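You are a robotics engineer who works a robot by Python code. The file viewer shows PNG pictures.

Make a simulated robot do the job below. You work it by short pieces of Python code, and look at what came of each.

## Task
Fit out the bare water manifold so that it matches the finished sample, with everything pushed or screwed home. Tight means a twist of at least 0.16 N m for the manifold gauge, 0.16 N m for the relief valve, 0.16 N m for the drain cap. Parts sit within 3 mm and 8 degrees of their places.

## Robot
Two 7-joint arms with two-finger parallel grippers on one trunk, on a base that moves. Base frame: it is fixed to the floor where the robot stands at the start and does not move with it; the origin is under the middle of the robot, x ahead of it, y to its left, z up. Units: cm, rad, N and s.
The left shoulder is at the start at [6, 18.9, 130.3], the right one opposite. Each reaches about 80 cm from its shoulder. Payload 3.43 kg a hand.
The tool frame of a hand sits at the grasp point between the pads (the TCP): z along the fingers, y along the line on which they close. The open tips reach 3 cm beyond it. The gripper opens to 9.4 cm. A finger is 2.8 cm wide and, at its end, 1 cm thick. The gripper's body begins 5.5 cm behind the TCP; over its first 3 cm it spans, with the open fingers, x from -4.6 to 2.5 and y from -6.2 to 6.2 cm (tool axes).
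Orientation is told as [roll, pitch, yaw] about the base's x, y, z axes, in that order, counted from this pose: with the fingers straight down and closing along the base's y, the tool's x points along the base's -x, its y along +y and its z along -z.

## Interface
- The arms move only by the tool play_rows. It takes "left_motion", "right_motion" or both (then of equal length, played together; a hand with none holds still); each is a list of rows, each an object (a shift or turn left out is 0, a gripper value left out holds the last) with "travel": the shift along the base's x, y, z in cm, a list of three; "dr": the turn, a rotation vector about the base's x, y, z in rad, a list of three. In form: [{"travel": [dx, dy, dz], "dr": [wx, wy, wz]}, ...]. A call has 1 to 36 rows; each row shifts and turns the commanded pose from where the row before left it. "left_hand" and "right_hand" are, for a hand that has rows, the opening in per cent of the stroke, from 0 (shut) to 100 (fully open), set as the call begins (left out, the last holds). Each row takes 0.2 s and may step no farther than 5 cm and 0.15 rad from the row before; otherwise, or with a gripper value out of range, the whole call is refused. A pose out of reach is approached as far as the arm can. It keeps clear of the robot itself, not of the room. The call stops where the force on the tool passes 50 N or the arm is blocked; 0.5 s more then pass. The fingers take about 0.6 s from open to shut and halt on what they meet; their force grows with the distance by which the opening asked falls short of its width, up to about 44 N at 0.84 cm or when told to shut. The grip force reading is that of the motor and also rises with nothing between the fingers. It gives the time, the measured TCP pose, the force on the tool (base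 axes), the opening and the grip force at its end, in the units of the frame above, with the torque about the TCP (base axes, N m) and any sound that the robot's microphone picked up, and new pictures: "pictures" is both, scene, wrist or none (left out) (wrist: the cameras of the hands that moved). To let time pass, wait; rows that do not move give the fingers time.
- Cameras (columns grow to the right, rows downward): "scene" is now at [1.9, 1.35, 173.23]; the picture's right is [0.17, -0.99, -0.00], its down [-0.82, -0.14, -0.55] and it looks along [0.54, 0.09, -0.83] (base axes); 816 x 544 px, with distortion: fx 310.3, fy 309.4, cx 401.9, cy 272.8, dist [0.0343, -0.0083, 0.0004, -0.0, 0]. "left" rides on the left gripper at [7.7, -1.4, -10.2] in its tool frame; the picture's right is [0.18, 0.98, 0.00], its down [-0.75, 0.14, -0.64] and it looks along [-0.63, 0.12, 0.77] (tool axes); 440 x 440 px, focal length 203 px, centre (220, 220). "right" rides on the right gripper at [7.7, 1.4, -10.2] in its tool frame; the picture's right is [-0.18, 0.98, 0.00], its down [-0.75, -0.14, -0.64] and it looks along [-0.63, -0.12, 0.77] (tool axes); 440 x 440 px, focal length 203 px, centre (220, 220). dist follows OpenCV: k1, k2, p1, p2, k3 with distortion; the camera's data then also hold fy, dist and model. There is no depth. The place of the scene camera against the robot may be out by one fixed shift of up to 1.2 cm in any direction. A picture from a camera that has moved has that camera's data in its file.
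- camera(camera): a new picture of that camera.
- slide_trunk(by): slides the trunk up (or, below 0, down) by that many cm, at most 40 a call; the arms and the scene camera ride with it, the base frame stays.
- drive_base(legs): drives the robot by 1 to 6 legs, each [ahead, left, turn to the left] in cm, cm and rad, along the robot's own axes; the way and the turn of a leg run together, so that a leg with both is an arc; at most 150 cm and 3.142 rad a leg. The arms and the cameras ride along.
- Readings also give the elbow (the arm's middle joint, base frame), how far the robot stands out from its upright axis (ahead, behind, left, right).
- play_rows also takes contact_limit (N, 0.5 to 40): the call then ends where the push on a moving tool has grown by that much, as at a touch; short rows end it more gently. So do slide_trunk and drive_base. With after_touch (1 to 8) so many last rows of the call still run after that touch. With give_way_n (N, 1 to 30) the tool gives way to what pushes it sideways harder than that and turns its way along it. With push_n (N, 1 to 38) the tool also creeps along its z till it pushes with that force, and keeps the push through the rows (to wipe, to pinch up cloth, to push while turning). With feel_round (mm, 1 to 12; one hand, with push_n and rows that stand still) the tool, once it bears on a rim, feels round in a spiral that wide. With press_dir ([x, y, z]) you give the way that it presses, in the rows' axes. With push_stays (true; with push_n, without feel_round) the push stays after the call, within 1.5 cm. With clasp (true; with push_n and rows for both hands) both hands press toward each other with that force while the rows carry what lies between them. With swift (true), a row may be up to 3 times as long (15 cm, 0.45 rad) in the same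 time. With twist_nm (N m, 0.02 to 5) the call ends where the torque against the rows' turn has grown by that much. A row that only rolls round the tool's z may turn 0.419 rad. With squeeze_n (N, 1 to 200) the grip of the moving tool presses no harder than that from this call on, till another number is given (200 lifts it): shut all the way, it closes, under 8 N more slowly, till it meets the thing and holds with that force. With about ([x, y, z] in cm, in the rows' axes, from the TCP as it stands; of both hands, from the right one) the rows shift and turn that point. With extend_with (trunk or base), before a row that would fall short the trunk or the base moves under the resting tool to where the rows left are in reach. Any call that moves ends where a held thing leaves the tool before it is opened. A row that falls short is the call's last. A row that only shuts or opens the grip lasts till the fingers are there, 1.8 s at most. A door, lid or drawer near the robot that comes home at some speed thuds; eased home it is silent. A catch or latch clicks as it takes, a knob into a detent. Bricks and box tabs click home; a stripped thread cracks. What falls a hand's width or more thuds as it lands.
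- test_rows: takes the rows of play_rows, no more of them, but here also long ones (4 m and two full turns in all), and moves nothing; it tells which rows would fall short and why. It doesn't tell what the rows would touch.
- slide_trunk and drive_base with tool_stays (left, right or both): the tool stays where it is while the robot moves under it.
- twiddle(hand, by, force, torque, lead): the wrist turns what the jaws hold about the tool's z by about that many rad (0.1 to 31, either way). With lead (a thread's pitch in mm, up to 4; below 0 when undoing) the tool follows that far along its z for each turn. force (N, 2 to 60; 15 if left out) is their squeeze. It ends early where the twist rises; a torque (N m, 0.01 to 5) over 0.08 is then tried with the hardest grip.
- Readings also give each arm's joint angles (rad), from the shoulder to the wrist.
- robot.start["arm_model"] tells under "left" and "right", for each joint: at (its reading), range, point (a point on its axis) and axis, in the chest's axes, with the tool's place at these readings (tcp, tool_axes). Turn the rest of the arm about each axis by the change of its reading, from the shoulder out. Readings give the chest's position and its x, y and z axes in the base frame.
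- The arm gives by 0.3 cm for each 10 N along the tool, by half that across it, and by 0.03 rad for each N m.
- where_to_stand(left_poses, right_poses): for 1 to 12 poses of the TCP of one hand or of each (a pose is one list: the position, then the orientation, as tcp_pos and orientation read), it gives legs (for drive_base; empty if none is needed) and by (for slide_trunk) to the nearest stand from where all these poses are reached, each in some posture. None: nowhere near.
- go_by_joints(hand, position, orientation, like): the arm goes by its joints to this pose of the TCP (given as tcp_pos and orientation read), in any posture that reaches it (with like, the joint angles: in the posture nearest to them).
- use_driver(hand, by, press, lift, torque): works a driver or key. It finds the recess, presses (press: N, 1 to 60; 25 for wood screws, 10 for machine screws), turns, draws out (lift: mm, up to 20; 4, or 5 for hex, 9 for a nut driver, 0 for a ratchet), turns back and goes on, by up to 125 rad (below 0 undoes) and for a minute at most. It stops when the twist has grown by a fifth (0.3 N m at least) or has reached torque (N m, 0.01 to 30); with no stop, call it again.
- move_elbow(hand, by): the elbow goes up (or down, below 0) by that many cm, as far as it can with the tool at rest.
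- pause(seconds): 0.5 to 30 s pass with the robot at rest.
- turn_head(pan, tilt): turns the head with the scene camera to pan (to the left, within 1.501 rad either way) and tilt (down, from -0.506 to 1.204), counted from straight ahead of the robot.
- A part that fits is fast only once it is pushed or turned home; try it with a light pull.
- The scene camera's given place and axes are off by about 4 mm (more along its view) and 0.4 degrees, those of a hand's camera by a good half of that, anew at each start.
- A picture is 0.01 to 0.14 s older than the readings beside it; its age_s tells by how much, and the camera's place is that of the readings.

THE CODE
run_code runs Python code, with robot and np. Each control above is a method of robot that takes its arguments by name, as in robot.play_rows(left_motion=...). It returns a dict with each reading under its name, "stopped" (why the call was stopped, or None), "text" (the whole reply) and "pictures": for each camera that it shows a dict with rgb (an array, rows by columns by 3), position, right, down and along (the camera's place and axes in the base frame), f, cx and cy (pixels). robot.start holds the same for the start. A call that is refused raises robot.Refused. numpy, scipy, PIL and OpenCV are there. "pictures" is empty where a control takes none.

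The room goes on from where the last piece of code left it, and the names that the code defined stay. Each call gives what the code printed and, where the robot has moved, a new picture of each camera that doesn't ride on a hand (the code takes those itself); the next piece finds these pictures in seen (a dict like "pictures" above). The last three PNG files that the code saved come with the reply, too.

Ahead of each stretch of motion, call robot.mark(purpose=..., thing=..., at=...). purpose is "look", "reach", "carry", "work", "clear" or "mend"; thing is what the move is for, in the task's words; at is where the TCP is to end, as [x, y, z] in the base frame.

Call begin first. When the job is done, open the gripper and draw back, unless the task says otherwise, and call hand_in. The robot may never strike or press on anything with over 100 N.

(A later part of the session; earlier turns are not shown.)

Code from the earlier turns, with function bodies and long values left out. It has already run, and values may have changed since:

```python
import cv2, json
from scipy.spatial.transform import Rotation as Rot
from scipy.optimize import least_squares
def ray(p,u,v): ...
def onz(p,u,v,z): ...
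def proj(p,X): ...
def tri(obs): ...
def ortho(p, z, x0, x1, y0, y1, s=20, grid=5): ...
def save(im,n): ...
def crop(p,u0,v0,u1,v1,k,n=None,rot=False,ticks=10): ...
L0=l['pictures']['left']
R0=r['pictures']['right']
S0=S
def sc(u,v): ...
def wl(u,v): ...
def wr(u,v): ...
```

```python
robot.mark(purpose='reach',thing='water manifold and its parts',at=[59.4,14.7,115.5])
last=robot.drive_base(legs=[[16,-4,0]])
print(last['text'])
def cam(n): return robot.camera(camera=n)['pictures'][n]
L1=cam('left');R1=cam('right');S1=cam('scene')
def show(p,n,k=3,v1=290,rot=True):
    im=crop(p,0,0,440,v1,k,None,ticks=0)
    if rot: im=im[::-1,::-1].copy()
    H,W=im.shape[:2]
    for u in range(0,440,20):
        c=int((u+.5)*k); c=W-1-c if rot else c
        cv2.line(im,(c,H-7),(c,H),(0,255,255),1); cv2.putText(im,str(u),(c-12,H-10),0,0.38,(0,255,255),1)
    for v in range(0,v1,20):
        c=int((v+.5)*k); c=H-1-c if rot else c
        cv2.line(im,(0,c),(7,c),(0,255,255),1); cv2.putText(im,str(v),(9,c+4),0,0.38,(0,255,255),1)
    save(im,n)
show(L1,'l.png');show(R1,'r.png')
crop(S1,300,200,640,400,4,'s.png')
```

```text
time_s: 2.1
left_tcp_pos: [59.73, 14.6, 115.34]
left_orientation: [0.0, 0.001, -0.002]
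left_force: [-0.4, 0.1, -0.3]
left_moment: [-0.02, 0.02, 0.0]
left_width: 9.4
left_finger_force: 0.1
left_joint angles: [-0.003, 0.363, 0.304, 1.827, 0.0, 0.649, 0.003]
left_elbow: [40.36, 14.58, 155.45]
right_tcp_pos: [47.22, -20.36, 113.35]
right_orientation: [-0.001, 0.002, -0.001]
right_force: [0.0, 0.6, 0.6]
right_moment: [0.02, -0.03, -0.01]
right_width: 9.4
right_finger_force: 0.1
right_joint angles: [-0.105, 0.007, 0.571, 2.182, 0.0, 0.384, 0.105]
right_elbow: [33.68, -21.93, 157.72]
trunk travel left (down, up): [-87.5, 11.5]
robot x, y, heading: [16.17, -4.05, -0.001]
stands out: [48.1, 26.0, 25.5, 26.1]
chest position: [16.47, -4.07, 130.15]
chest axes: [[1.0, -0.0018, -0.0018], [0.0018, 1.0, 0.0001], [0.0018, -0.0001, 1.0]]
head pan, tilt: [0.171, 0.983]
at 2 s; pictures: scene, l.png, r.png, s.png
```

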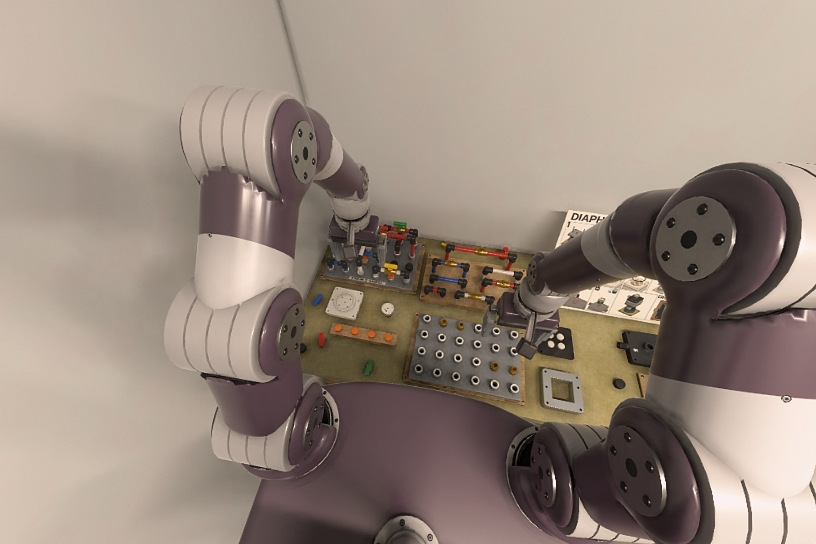

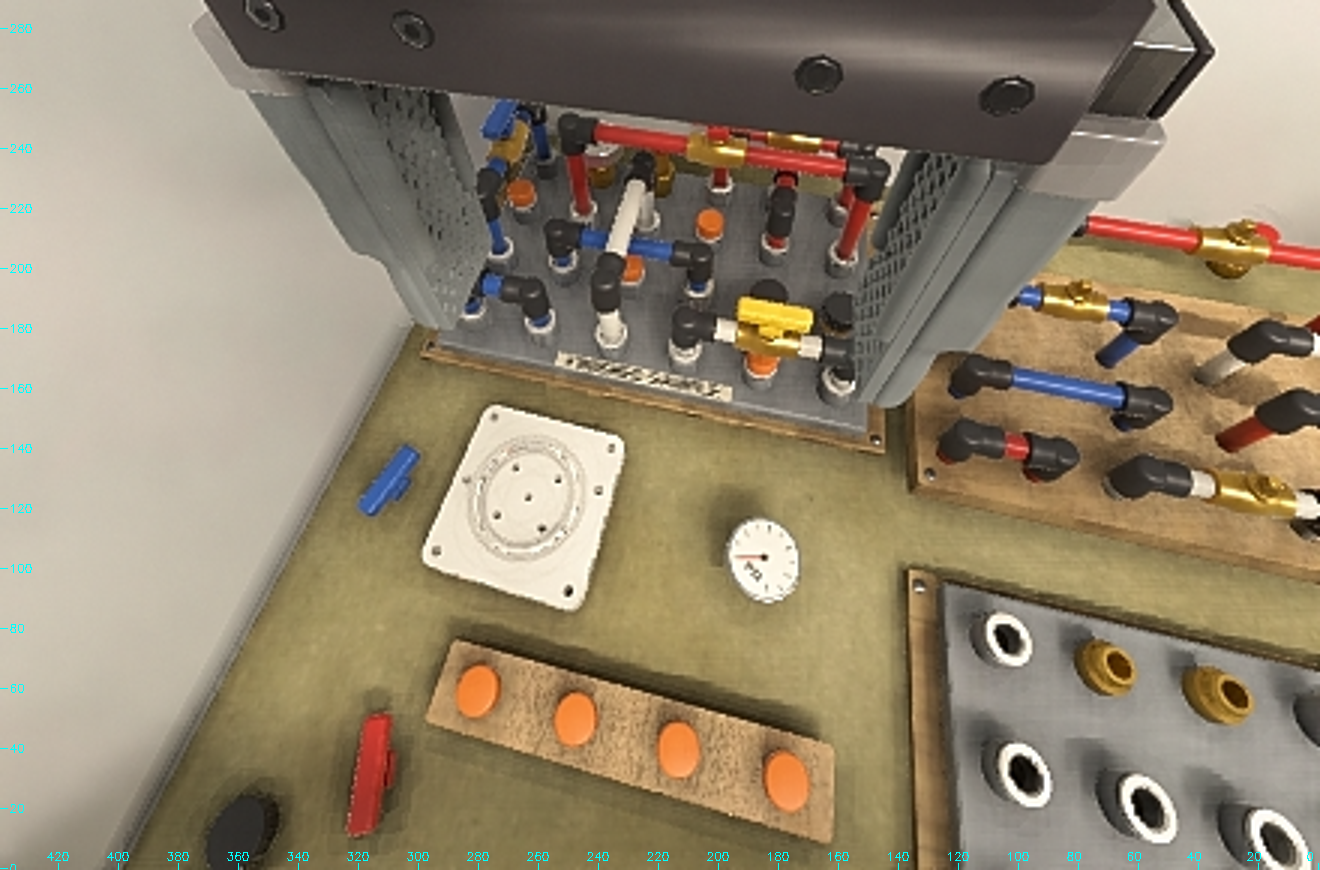

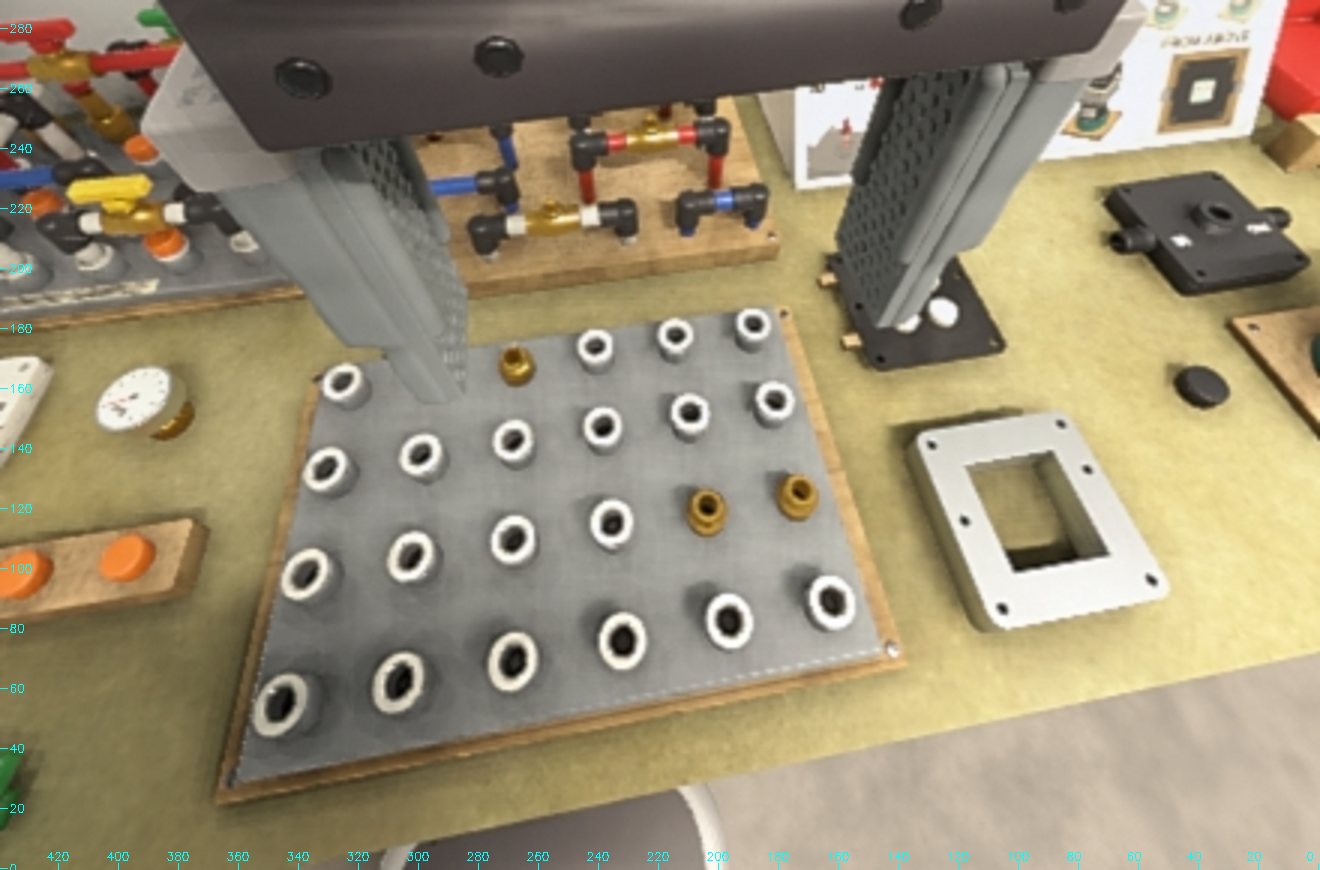

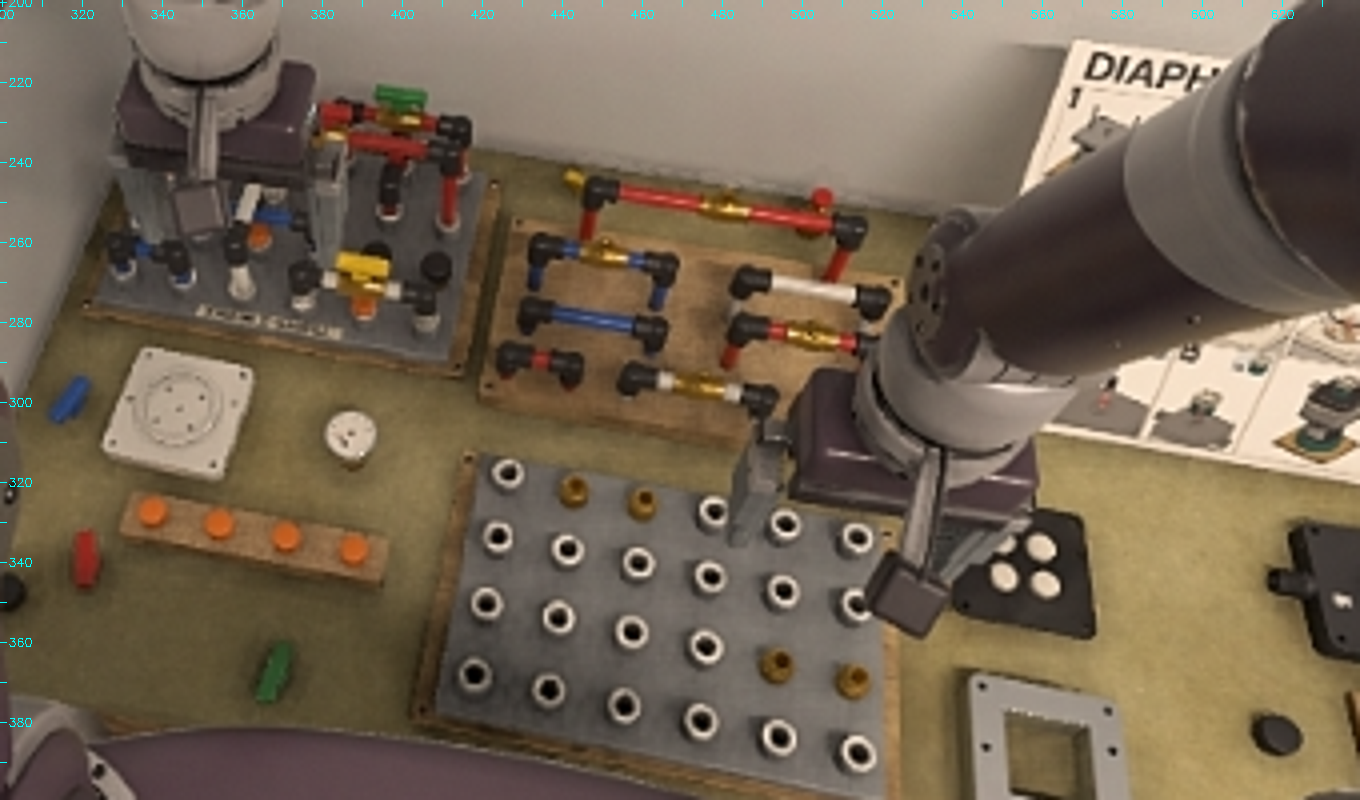

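```python
RD=np.diag([-1.,1,-1])
def Rm(o): return Rot.from_euler('xyz',o).as_matrix()
def pose(h,d=None):
    d=d or last
    return np.array(d[h+'_tcp_pos'],float),np.array(d[h+'_orientation'],float)
def path_rows(p0,o0,wps,v=3.5,w=0.12,n=None,rc=2.5):
    # wps: list of (pos, ori or None); rounded polyline, eased speed
    P=[np.array(p0,float)];O=[np.array(o0,float)]
    for p,o in wps: P.append(np.array(p,float));O.append(O[-1] if o is None else np.array(o,float))
    Q=np.hstack([np.array(P),np.array(O)])
    sc_=np.array([1,1,1,v/w,v/w,v/w])
    def ln(d): return max(np.linalg.norm(d[:3]),np.linalg.norm(d[3:])*v/w,1e-6)
    pts=[Q[0]]
    for i in range(1,len(Q)-1):
        a=Q[i-1]-Q[i];b=Q[i+1]-Q[i]
        A=Q[i]+a*min(0.45,rc/max(np.linalg.norm(a[:3]),1e-6));B=Q[i]+b*min(0.45,rc/max(np.linalg.norm(b[:3]),1e-6))
        for t in np.linspace(0,1,9): pts.append((1-t)**2*A+2*t*(1-t)*Q[i]+t*t*B)
    pts.append(Q[-1]);pts=np.array(pts)
    s=np.r_[0,np.cumsum([ln(d) for d in np.diff(pts,axis=0)])]
    if n is None: n=max(2,int(np.ceil(s[-1]/v))+(2 if s[-1]>v else 1))
    wt=np.ones(n)
    if n>=4: wt[0]=.5;wt[-1]=.3;wt[-2]=.7
    t=np.r_[0,np.cumsum(wt)]/wt.sum()*s[-1]
    X=np.stack([np.interp(t,s,pts[:,k]) for k in range(6)],1)
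    rows=[]
    for a,b in zip(X[:-1],X[1:]):
        dr=Rot.from_matrix(Rm(b[3:])@Rm(a[3:]).T).as_rotvec()
        rows.append({'travel':[float(x) for x in b[:3]-a[:3]],'dr':[float(x) for x in dr]})
    return rows
def brief(d,hs=('left','right')):
    for h in hs:
        print(h,'pos',d[h+'_tcp_pos'],'ori',d[h+'_orientation'],'F',d[h+'_force'],'M',d[h+'_moment'],'w',d[h+'_width'],'gf',d[h+'_finger_force'])
    extra=[x for x in d['text'].split('\n') if not x.startswith(('left_','right_','trunk travel','robot x','stands out','chest ','head pan','time_s'))]
    print('  t',d['time_s'],'stopped:',d['stopped'],'|',' / '.join(extra))
def mkrows(left=None,right=None,v=3.5,w=0.12,rc=2.5):
    W={'left':left,'right':right};rows={}
    for h in W:
        if W[h]: rows[h]=path_rows(*pose(h),W[h],v,w,rc=rc)
    n=max(len(x) for x in rows.values())
    for h in rows:
        if len(rows[h])<n: rows[h]=path_rows(*pose(h),W[h],v,w,n=n,rc=rc)
    return rows,n
def go(left=None,right=None,v=3.5,w=0.12,rc=2.5,quiet=False,**kw):
    global last
    rows,n=mkrows(left,right,v,w,rc)
    for i in range(0,n,36):
        last=robot.play_rows(**{h+'_motion':rows[h][i:i+36] for h in rows},**kw)
        if last['stopped']: break
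    if not quiet or last['stopped']: brief(last,rows.keys())
    return last
def test(left=None,right=None,v=3.5,w=0.12,rc=2.5):
    rows,n=mkrows(left,right,v,w,rc)
    t=robot.test_rows(**{h+'_motion':rows[h][:36] for h in rows})
    print(n,t['text'])
test(left=[([77,17,111],[0,0,0])],right=[([76,-19,110],[0,0,0])])
robot.mark(purpose='look',thing='finished sample',at=[77,17,111])
go(left=[([77,17,111],[0,0,0])],right=[([76,-19,110],[0,0,0])])
L2=cam('left');R2=cam('right');S2=cam('scene')
show(L2,'l.png');show(R2,'r.png')
```

```text
11 left hand would fall short: row 10 (row 10: joint 6 at its end (1 is at the shoulder); short by 1.2 cm and 0.0 rad; the last pose is in reach with the trunk moved by 5.0 cm; with extend_with the robot looks for a place from which the rows are in reach)
left pos [75.32, 16.59, 111.31] ori [0.0, 0.001, -0.002] F [0.5, 0.4, -0.3] M [0.01, 0.01, -0.01] w 9.4 gf 0.1
right pos [75.08, -19.0, 109.96] ori [-0.001, 0.002, -0.001] F [-0.3, 0.3, 0.4] M [0.01, 0.0, -0.01] w 9.4 gf 0.1
  t 4.9 stopped: None | left hand out of reach, approached as far as the arm can: row 10 (row 10: joint 6 at its end (1 is at the shoulder); short by 1.2 cm and 0.0 rad) / left joints allow a turn about the tool's z of: [2.967, -2.967] / right joints allow a turn about the tool's z of: [2.793, -2.967]
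at 5 s; pictures: scene, l.png, r.png
```

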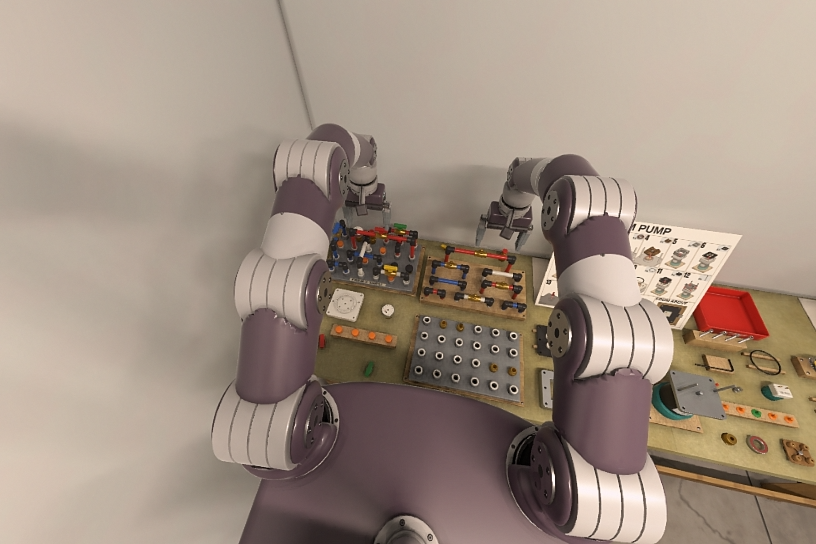

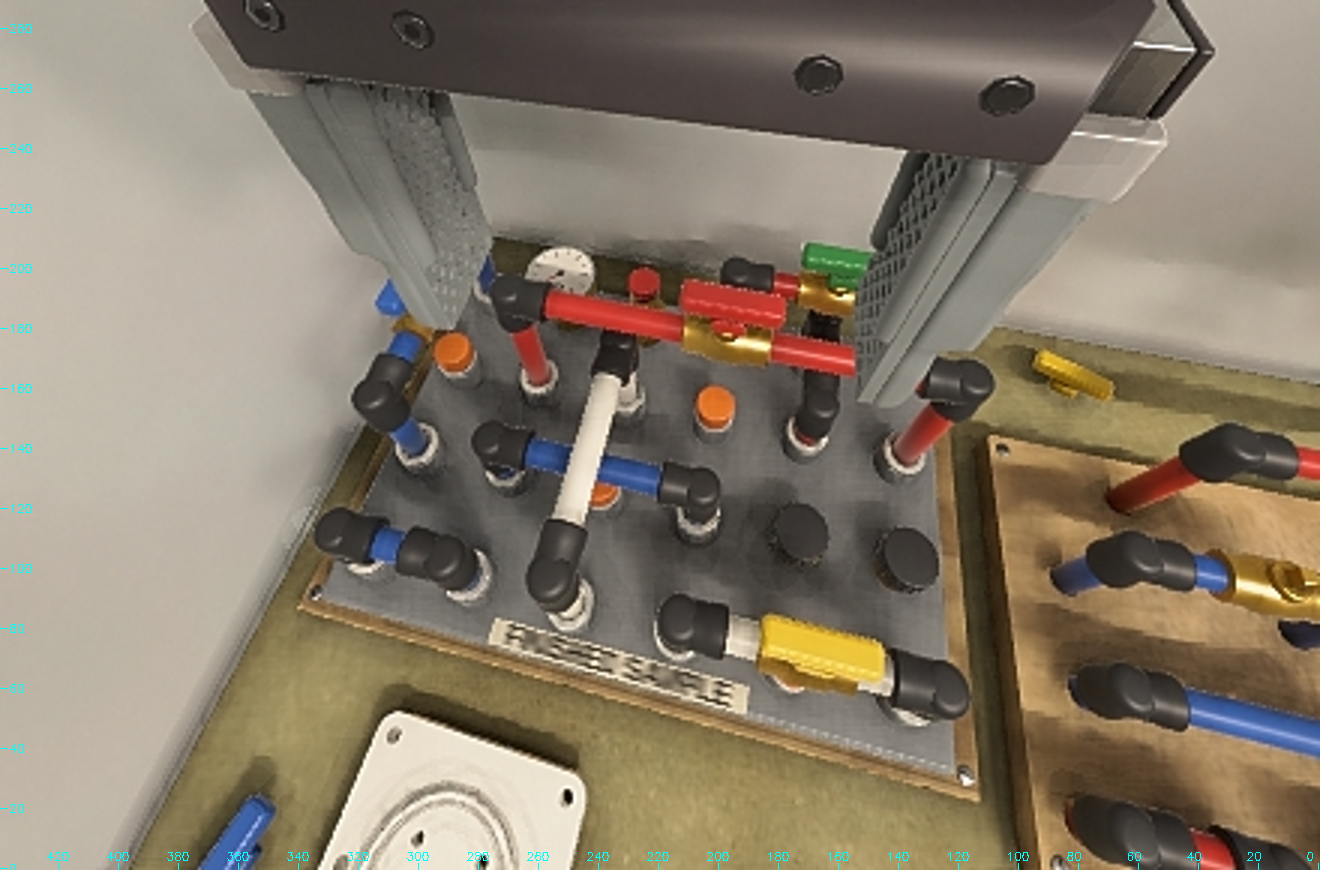

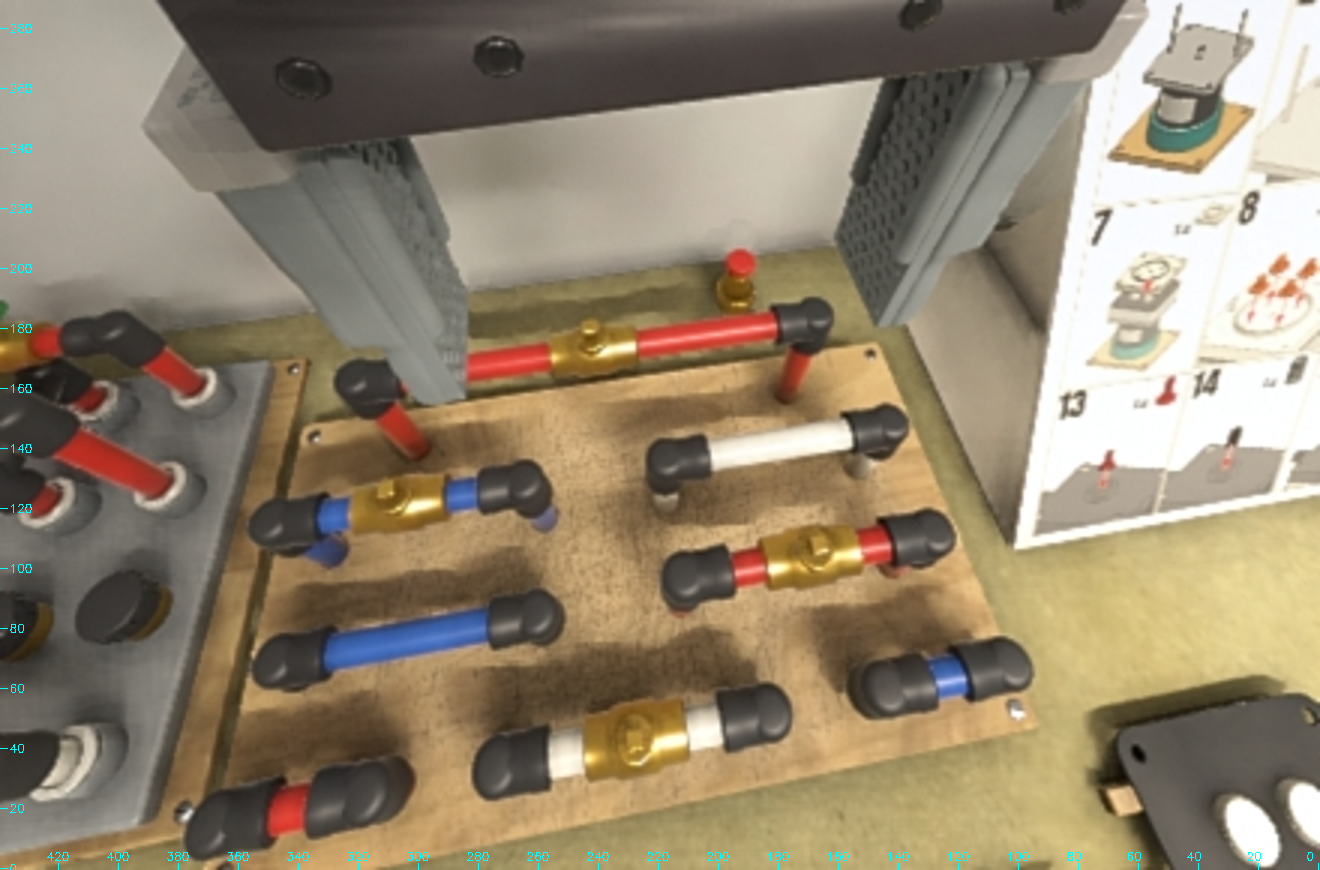

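```python
print(last['text'])
BR={(3,1),(3,2),(1,4),(1,5)}
def gridpt(g,r,c):
    x0,y0,z,yaw,pt=g
    return np.array([x0+pt*(r*np.cos(yaw)+c*np.sin(yaw)),y0+pt*(r*np.sin(yaw)-c*np.cos(yaw)),z])
G=np.array([43.2,-2.8,88.6,-0.024,5.05])
def patch(p,X,half=2.0,s=20):
    a=(np.arange(int(2*half*s)+1)-half*s)/s
    XX,YY=np.meshgrid(X[0]-a,X[1]-a,indexing='ij')
    uv=proj(p,np.stack([XX,YY,np.full_like(XX,X[2])],-1)).astype(np.float32)
    return cv2.remap(np.ascontiguousarray(p['rgb']),uv[...,0],uv[...,1],cv2.INTER_CUBIC)
def ringT(ri=0.68,ro=1.1,s=20):
    a=(np.arange(int(2*1.4*s)+1)-1.4*s)/s; rr=np.hypot(*np.meshgrid(a,a))
    T=((rr>ri)&(rr<ro)).astype(np.float32); T[rr>=ro]=0.35
    return cv2.GaussianBlur(T,(0,0),1.5)
def findring(p,X,half=2.6,s=20):
    im=patch(p,X,half,s).astype(np.float32).min(2)
    T=ringT(s=s); m=cv2.matchTemplate(im,T,cv2.TM_CCOEFF_NORMED)
    i,j=np.unravel_index(m.argmax(),m.shape)
    if not(0<i<m.shape[0]-1 and 0<j<m.shape[1]-1): return None,0
    di=.5*(m[i-1,j]-m[i+1,j])/(m[i-1,j]-2*m[i,j]+m[i+1,j]);dj=.5*(m[i,j-1]-m[i,j+1])/(m[i,j-1]-2*m[i,j]+m[i,j+1])
    c=(m.shape[0]-1)/2
    return np.array([X[0]-(i+di-c)/s,X[1]-(j+dj-c)/s,X[2]]),float(m[i,j])
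def socks(p,G,skip=(),thr=0.7,half=2.6):
    out=[]
    H,W=p['rgb'].shape[:2]
    for r_ in range(4):
        for c_ in range(6):
            if (r_,c_) in BR or (r_,c_) in skip: continue
            X=gridpt(G,r_,c_)
            if (X-p['position'])@p['along']<3: continue
            u,v=proj(p,X)
            if not(12<u<W-12 and 12<v<H-12): continue
            Y,q=findring(p,X,half)
            if q>thr: out.append((r_,c_,proj(p,Y),Y,q))
    return out
for n,p in dict(L0=L0,R0=R0,L1=L1,R1=R1,S0=S0,S1=S1,S2=S2).items():
    o=socks(p,G); print(n,len(o),[(a,b,tuple(np.round(Y[:2]-gridpt(G,a,b)[:2],2).tolist()),round(q,2)) for a,b,uv,Y,q in o][:30:3])
save(ortho(R1,88.6,38,63,-33,2,s=35),'a.png')
```

```text
time_s: 4.9
left_tcp_pos: [75.32, 16.59, 111.31]
left_orientation: [0.0, 0.001, -0.002]
left_force: [0.5, 0.4, -0.3]
left_moment: [0.01, 0.01, -0.01]
left_width: 9.4
left_finger_force: 0.1
left_joint angles: [0.037, 0.969, 0.103, 1.112, 0.0, 0.956, -0.037]
left_elbow: [50.74, 15.71, 145.08]
left hand out of reach, approached as far as the arm can: row 10 (row 10: joint 6 at its end (1 is at the shoulder); short by 1.2 cm and 0.0 rad)
right_tcp_pos: [75.08, -19.0, 109.96]
right_orientation: [-0.001, 0.002, -0.001]
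right_force: [-0.3, 0.3, 0.4]
right_moment: [0.01, 0.0, -0.01]
right_width: 9.4
right_finger_force: 0.1
right_joint angles: [-0.077, 0.949, 0.204, 1.045, 0.0, 0.942, 0.077]
right_elbow: [50.82, -20.68, 143.73]
left joints allow a turn about the tool's z of: [2.967, -2.967]
right joints allow a turn about the tool's z of: [2.793, -2.967]
trunk travel left (down, up): [-87.5, 11.5]
robot x, y, heading: [16.15, -4.04, -0.001]
stands out: [63.8, 26.0, 27.0, 25.9]
chest position: [16.67, -4.05, 131.21]
chest axes: [[1.0, -0.0018, -0.0031], [0.0018, 1.0, -0.0002], [0.0031, 0.0002, 1.0]]
head pan, tilt: [0.171, 0.983]
L0 10 [(0, 0, (0.18, -0.3), 0.91), (1, 1, (0.15, -0.38), 0.93), (2, 1, (0.16, -0.45), 0.91), (3, 3, (0.1, -0.56), 0.9)]
R0 16 [(0, 1, (-0.09, -0.06), 0.9), (0, 4, (-0.2, -0.18), 0.84), (1, 2, (-0.08, -0.18), 0.89), (2, 2, (-0.08, -0.24), 0.83), (2, 5, (-0.21, -0.39), 0.82), (3, 5, (-0.23, -0.41), 0.85)]
L1 3 [(2, 0, (-0.08, -0.25), 0.91)]
R1 20 [(0, 0, (-0.1, 0.34), 0.95), (0, 3, (-0.28, 0.25), 0.95), (1, 0, (-0.09, 0.29), 0.95), (1, 3, (-0.25, 0.17), 0.94), (2, 2, (-0.18, 0.17), 0.93), (2, 5, (-0.34, 0.01), 0.89), (3, 4, (-0.25, -0.01), 0.9)]
S0 13 [(0, 0, (0.68, -0.0), 0.91), (1, 0, (0.71, -0.02), 0.9), (2, 0, (0.78, -0.04), 0.92), (2, 3, (0.73, -0.14), 0.89), (3, 4, (0.71, -0.15), 0.86)]
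S1 19 [(0, 0, (0.41, -0.02), 0.94), (0, 3, (0.32, -0.11), 0.9), (1, 0, (0.43, -0.03), 0.92), (1, 3, (0.35, -0.12), 0.91), (2, 2, (0.42, -0.09), 0.93), (3, 0, (0.49, -0.06), 0.92), (3, 5, (0.36, -0.2), 0.91)]
S2 20 [(0, 0, (0.41, -0.02), 0.94), (0, 3, (0.34, -0.1), 0.92), (1, 0, (0.44, -0.03), 0.91), (1, 3, (0.36, -0.12), 0.91), (2, 2, (0.42, -0.12), 0.89), (2, 5, (0.37, -0.19), 0.9), (3, 4, (0.4, -0.17), 0.9)]
at 5 s; pictures: a.png
```

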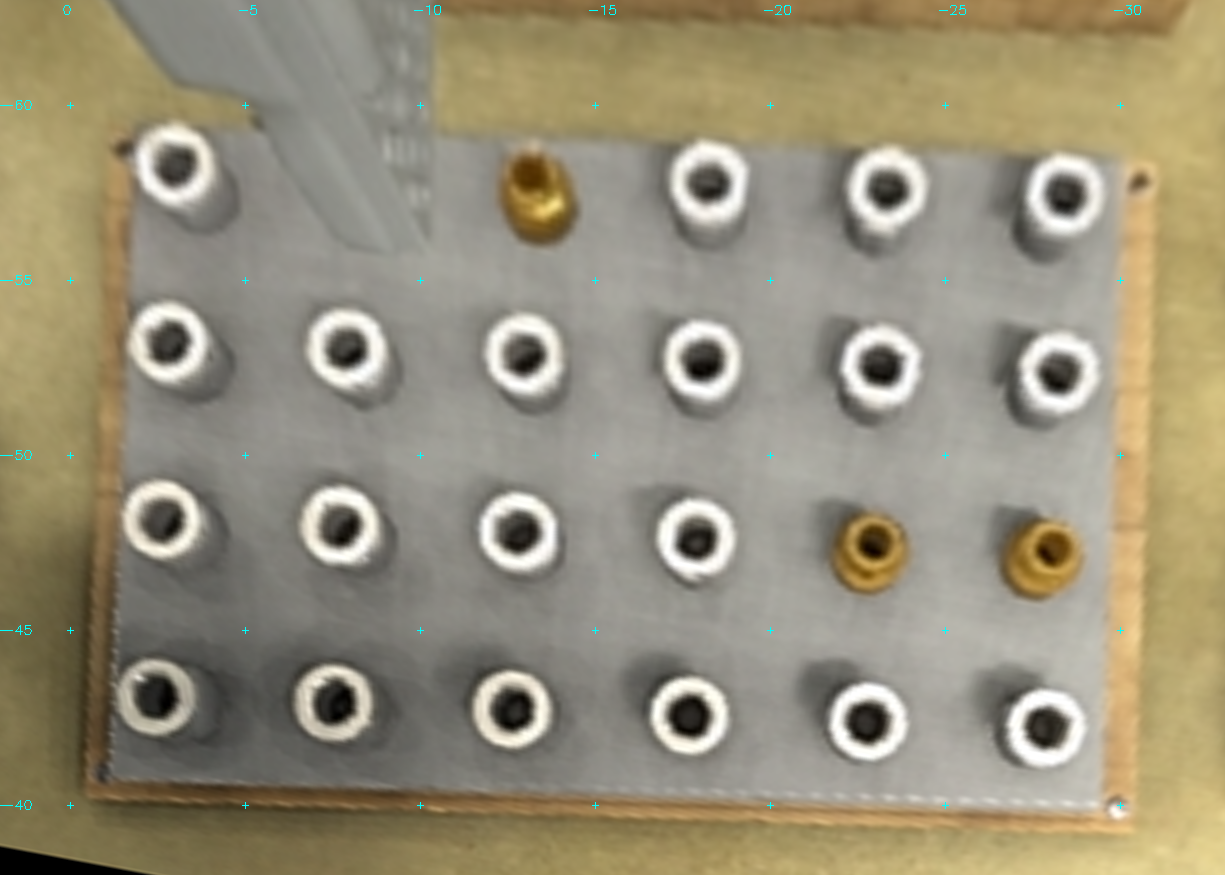

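```python
CAL={'left':np.zeros(6),'right':np.zeros(6),'scene':np.zeros(6)}
def corr(p,c=None):
    if c is None: c=CAL[p['name']]
    q=dict(p); Rc=np.stack([p['right'],p['down'],p['along']],1)
    q['position']=np.array(p['position'])+Rc@c[:3]
    R2_=Rc@Rot.from_rotvec(c[3:]).as_matrix()
    q['right'],q['down'],q['along']=R2_.T
    return q
PICS={}
for n,p in dict(L0=L0,R0=R0,L1=L1,R1=R1,L2=L2,R2=R2,S0=S0,S1=S1,S2=S2).items():
    p['name']={'L':'left','R':'right','S':'scene'}[n[0]];p['stand']=0 if n[1]=='0' else 1;p['id']=n;PICS[n]=p
G=np.array([43.0,-2.7,89.0,-0.03,5.0])
OBS=[]  # (picid, key, uv)
for n in ['L0','R0','L1','R1','S0','S1','S2']:
    for a,b,uv,Y,q in socks(PICS[n],G,thr=0.8): OBS.append((n,(a,b),uv))
PTS={}
def BA(verbose=True):
    global G
    keys=sorted({k for n,k,uv in OBS if isinstance(k,str)})
    ids=sorted({n for n,k,uv in OBS})
    stands=sorted({PICS[n]['stand'] for n in ids}-{STAND})
    def unpack(x):
        c={'left':x[:6],'right':x[6:12],'scene':x[12:18]};g=x[18:23];i=23
        st={s:x[i+3*j:i+3*j+3] for j,s in enumerate(stands)};i+=3*len(stands)
        pp={n:x[i+6*j:i+6*j+6] for j,n in enumerate(ids)};i+=6*len(ids)
        pts={k:x[i+3*j:i+3*j+3] for j,k in enumerate(keys)}
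        return c,g,st,pp,pts
    def cams(c,st,pp):
        o={}
        for n in ids:
            p=PICS[n];q=corr(p,c[p['name']]+pp[n])
            if p['stand'] in st:
                s=st[p['stand']];Rz=Rm([0,0,s[2]]);q['position']=Rz@q['position']+[s[0],s[1],0]
                for k in('right','down','along'): q[k]=Rz@q[k]
            o[n]=q
        return o
    byid={n:[(k,uv) for m,k,uv in OBS if m==n] for n in ids}
    def res(x):
        c,g,st,pp,pts=unpack(x);o=cams(c,st,pp);r=[]
        for n in ids:
            X=np.array([pts[k] if isinstance(k,str) else gridpt(g,*k) for k,uv in byid[n]])
            sg=np.array([0.6 if isinstance(k,str) else 0.3 for k,uv in byid[n]])[:,None]
            r.append(((proj(o[n],X)-np.array([uv for k,uv in byid[n]]))/sg).ravel())
        for h in('left','right'): r.append(c[h]/np.array([.13,.13,.2,.003,.003,.003]))
        r.append(c['scene']/np.array([.7,.7,.8,.005,.005,.005]))
        r.append([(g[4]-5)/0.02])
        for s in st.values(): r.append(s/np.array([.15,.15,.002]))
        for v in pp.values(): r.append(v/np.array([.04,.04,.04,.0008,.0008,.0008]))
        return np.concatenate(r)
    x0=np.r_[CAL['left'],CAL['right'],CAL['scene'],G,np.zeros(3*len(stands)+6*len(ids))]
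    for k in keys:
        x0=np.r_[x0,PTS[k] if k in PTS else tri([(corr(PICS[n]),*uv) for n,kk,uv in OBS if kk==k])[0]]
    s=least_squares(res,x0,loss='soft_l1',f_scale=2.5,x_scale='jac')
    c,g,st,pp,pts=unpack(s.x);G=g.copy()
    for h in c: CAL[h]=c[h].copy()
    PTS.update({k:v.copy() for k,v in pts.items()})
    sd=np.sqrt(np.diag(np.linalg.pinv(s.jac.T@s.jac)))
    if verbose:
        print('G',np.round(g,4).tolist(),'sd',np.round(sd[18:23],3).tolist())
        for i,h in enumerate(c): print(h,np.round(c[h],4).tolist(),'sd',np.round(sd[6*i:6*i+6],4).tolist())
        print('stands',{k:np.round(v,4).tolist() for k,v in st.items()})
        o=cams(c,st,pp)
        print({n:round(float(np.sqrt(np.mean([np.sum((proj(o[n],pts[k] if isinstance(k,str) else gridpt(g,*k))-uv)**2) for k,uv in byid[n]]))),2) for n in ids})
        print({n:np.round(pp[n][:3],2).tolist() for n in ids})
STAND=1
BA()
for n in ('R2','L2','L1'):
    pass
crop(R2,60,0,400,215,4,'a.png',ticks=10)
crop(L2,100,20,350,220,5,'b.png',ticks=10)
```

```text
G [43.1066, -2.7417, 89.1381, -0.0327, 5.0037] sd [0.138, 0.117, 0.188, 0.002, 0.016]
left [0.0123, -0.004, -0.1381, 0.001, 0.0, 0.0008] sd [0.1118, 0.111, 0.1592, 0.0025, 0.0024, 0.0023]
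right [-0.0031, 0.0221, 0.1101, -0.0019, 0.0032, -0.0005] sd [0.1128, 0.1103, 0.1554, 0.0021, 0.0023, 0.0021]
scene [-0.206, 0.3837, 0.5634, -0.001, 0.0031, 0.0044] sd [0.3152, 0.3213, 0.2648, 0.0033, 0.0033, 0.0025]
stands {0: [0.0008, 0.0794, 0.0015]}
{'L0': 0.13, 'L1': 0.1, 'R0': 0.13, 'R1': 0.15, 'S0': 0.09, 'S1': 0.08, 'S2': 0.06}
{'L0': [-0.0, -0.02, -0.02], 'L1': [0.01, 0.02, 0.02], 'R0': [0.04, 0.02, 0.01], 'R1': [-0.04, -0.02, -0.01], 'S0': [0.02, 0.01, -0.0], 'S1': [-0.01, -0.01, 0.0], 'S2': [-0.01, -0.0, 0.0]}
at 5 s; pictures: a.png, b.png
```

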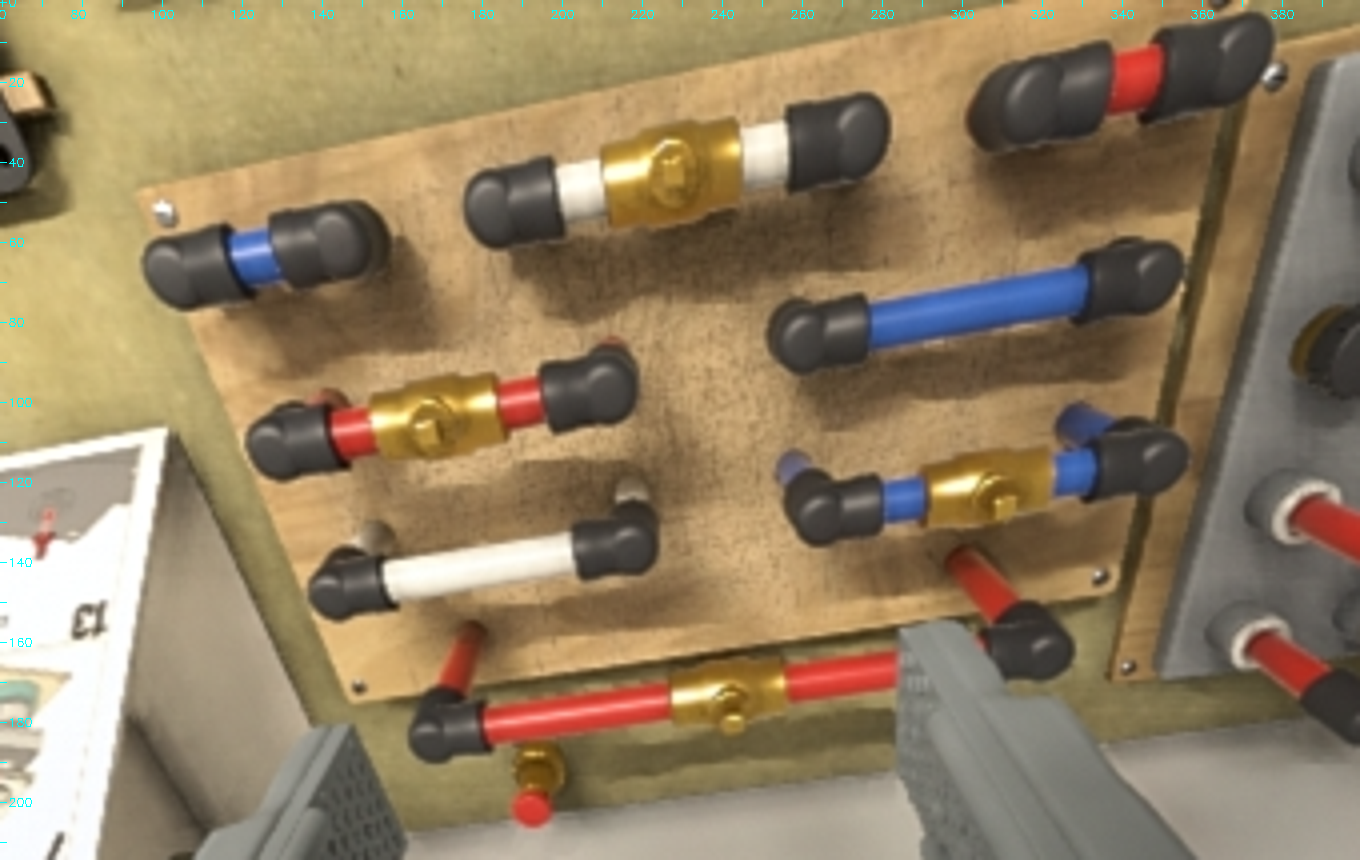

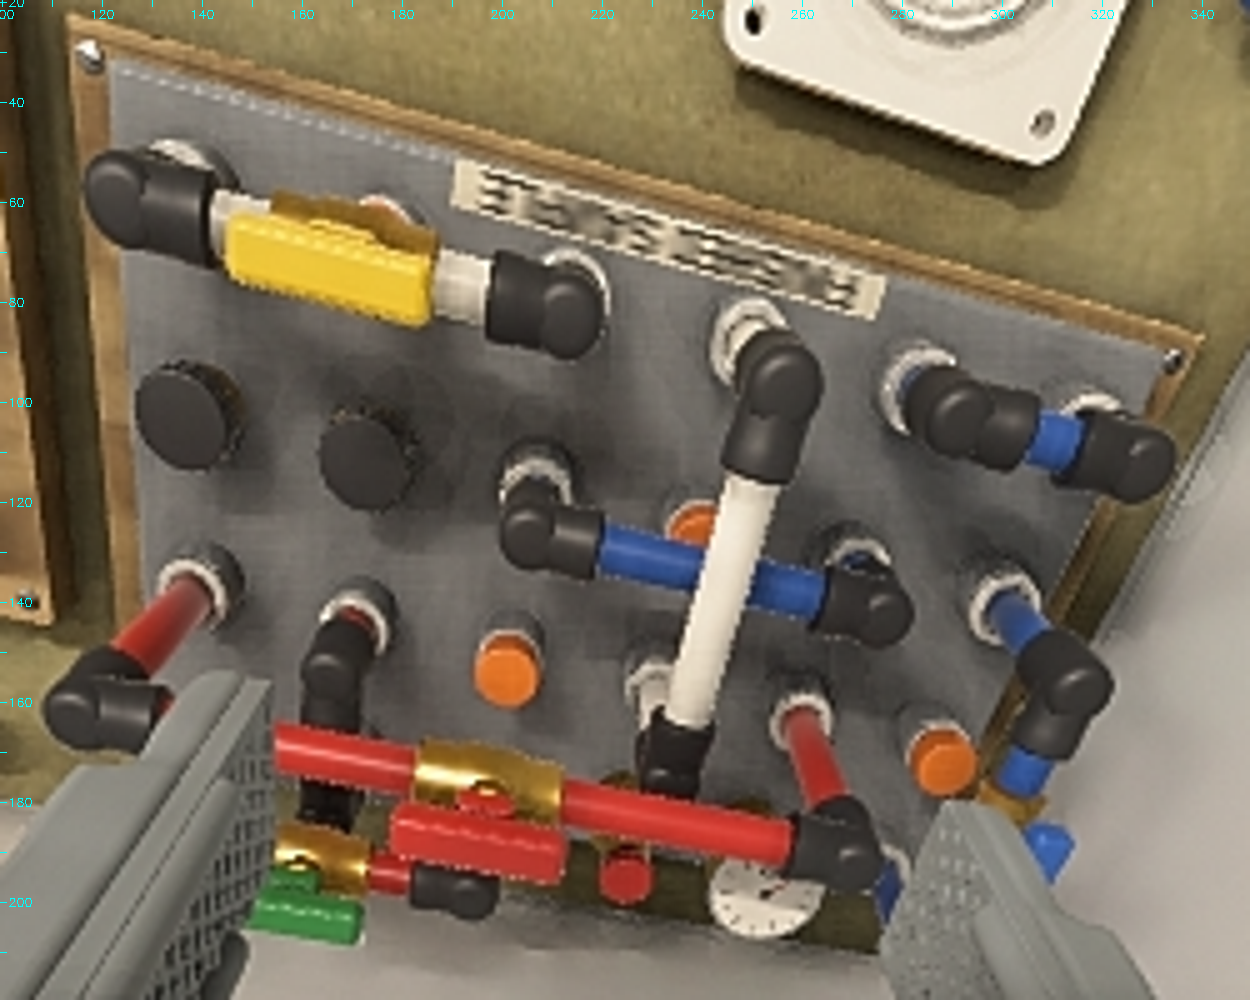

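```python
from scipy.optimize import brentq
def C(n): return corr(PICS[n])
rk={'bs':((172,270),(338,238),5),'wv':((497,208),(858,130),10),'rs':((1030,92),(1243,50),5),'bp':((800,336),(1157,277),10),'rv':((277,445),(610,385),10),'bv':((818,515),(1162,458),10),'wp':((335,590),(632,545),10),'rl':((436,735),(1048,650),20)}
p=C('R2')
for k,(a,b,s_) in rk.items():
    a=(60+a[0]/4-.5,a[1]/4-.5);b=(60+b[0]/4-.5,b[1]/4-.5)
    z=brentq(lambda z:np.linalg.norm(onz(p,*a,z)-onz(p,*b,z))-s_,80,110)
    print(k,round(z,2),onz(p,*a,z),onz(p,*b,z))
p=C('L2')
sm={'wv':((120,188),(570,320),10),'bs':((962,412),(1138,465),5),'bp':((530,530),(882,615),10),'wp':((785,378),(668,775),10),'rl':((78,712),(848,860),20)}
for k,(a,b,s_) in sm.items():
    a=(100+a[0]/5-.5,20+a[1]/5-.5);b=(100+b[0]/5-.5,20+b[1]/5-.5)
    z=brentq(lambda z:np.linalg.norm(onz(p,*a,z)-onz(p,*b,z))-s_,80,110)
    print('sample',k,round(z,2),onz(p,*a,z),onz(p,*b,z))
crop(S2,410,230,540,320,11,'a.png')
crop(S2,320,210,430,300,12,'b.png')
crop(R1,170,180,310,260,10,'c.png')
```

```text
bs 90.95 [ 66.55 -30.9   90.95] [ 66.75 -25.9   90.95]
wv 90.58 [ 66.94 -21.34  90.58] [ 67.16 -11.35  90.58]
rs 92.23 [67.27 -7.48 92.23] [67.46 -2.48 92.23]
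bp 91.76 [ 71.36 -13.33  91.76] [71.82 -3.34 91.76]
rv 93.49 [ 70.99 -28.95  93.49] [ 71.3  -18.95  93.49]
bv 94.04 [ 75.74 -13.39  94.04] [76.01 -3.4  94.04]
wp 93.24 [ 75.41 -29.19  93.24] [ 75.81 -19.2   93.24]
rl 95.94 [ 79.86 -26.73  95.94] [80.55 -6.74 95.94]
sample wv 93.39 [70.1   5.12 93.39] [70.7  15.1  93.39]
sample bs 92.44 [70.92 25.13 92.44] [71.24 30.12 92.44]
sample bp 92.88 [75.53 14.8  92.88] [75.97 24.79 92.88]
sample wp 95.2 [70.71 20.03 95.2 ] [80.7 19.6 95.2]
sample rl 97.92 [80.31  4.55 97.92] [80.96 24.54 97.92]
at 5 s; pictures: a.png, b.png, c.png
```

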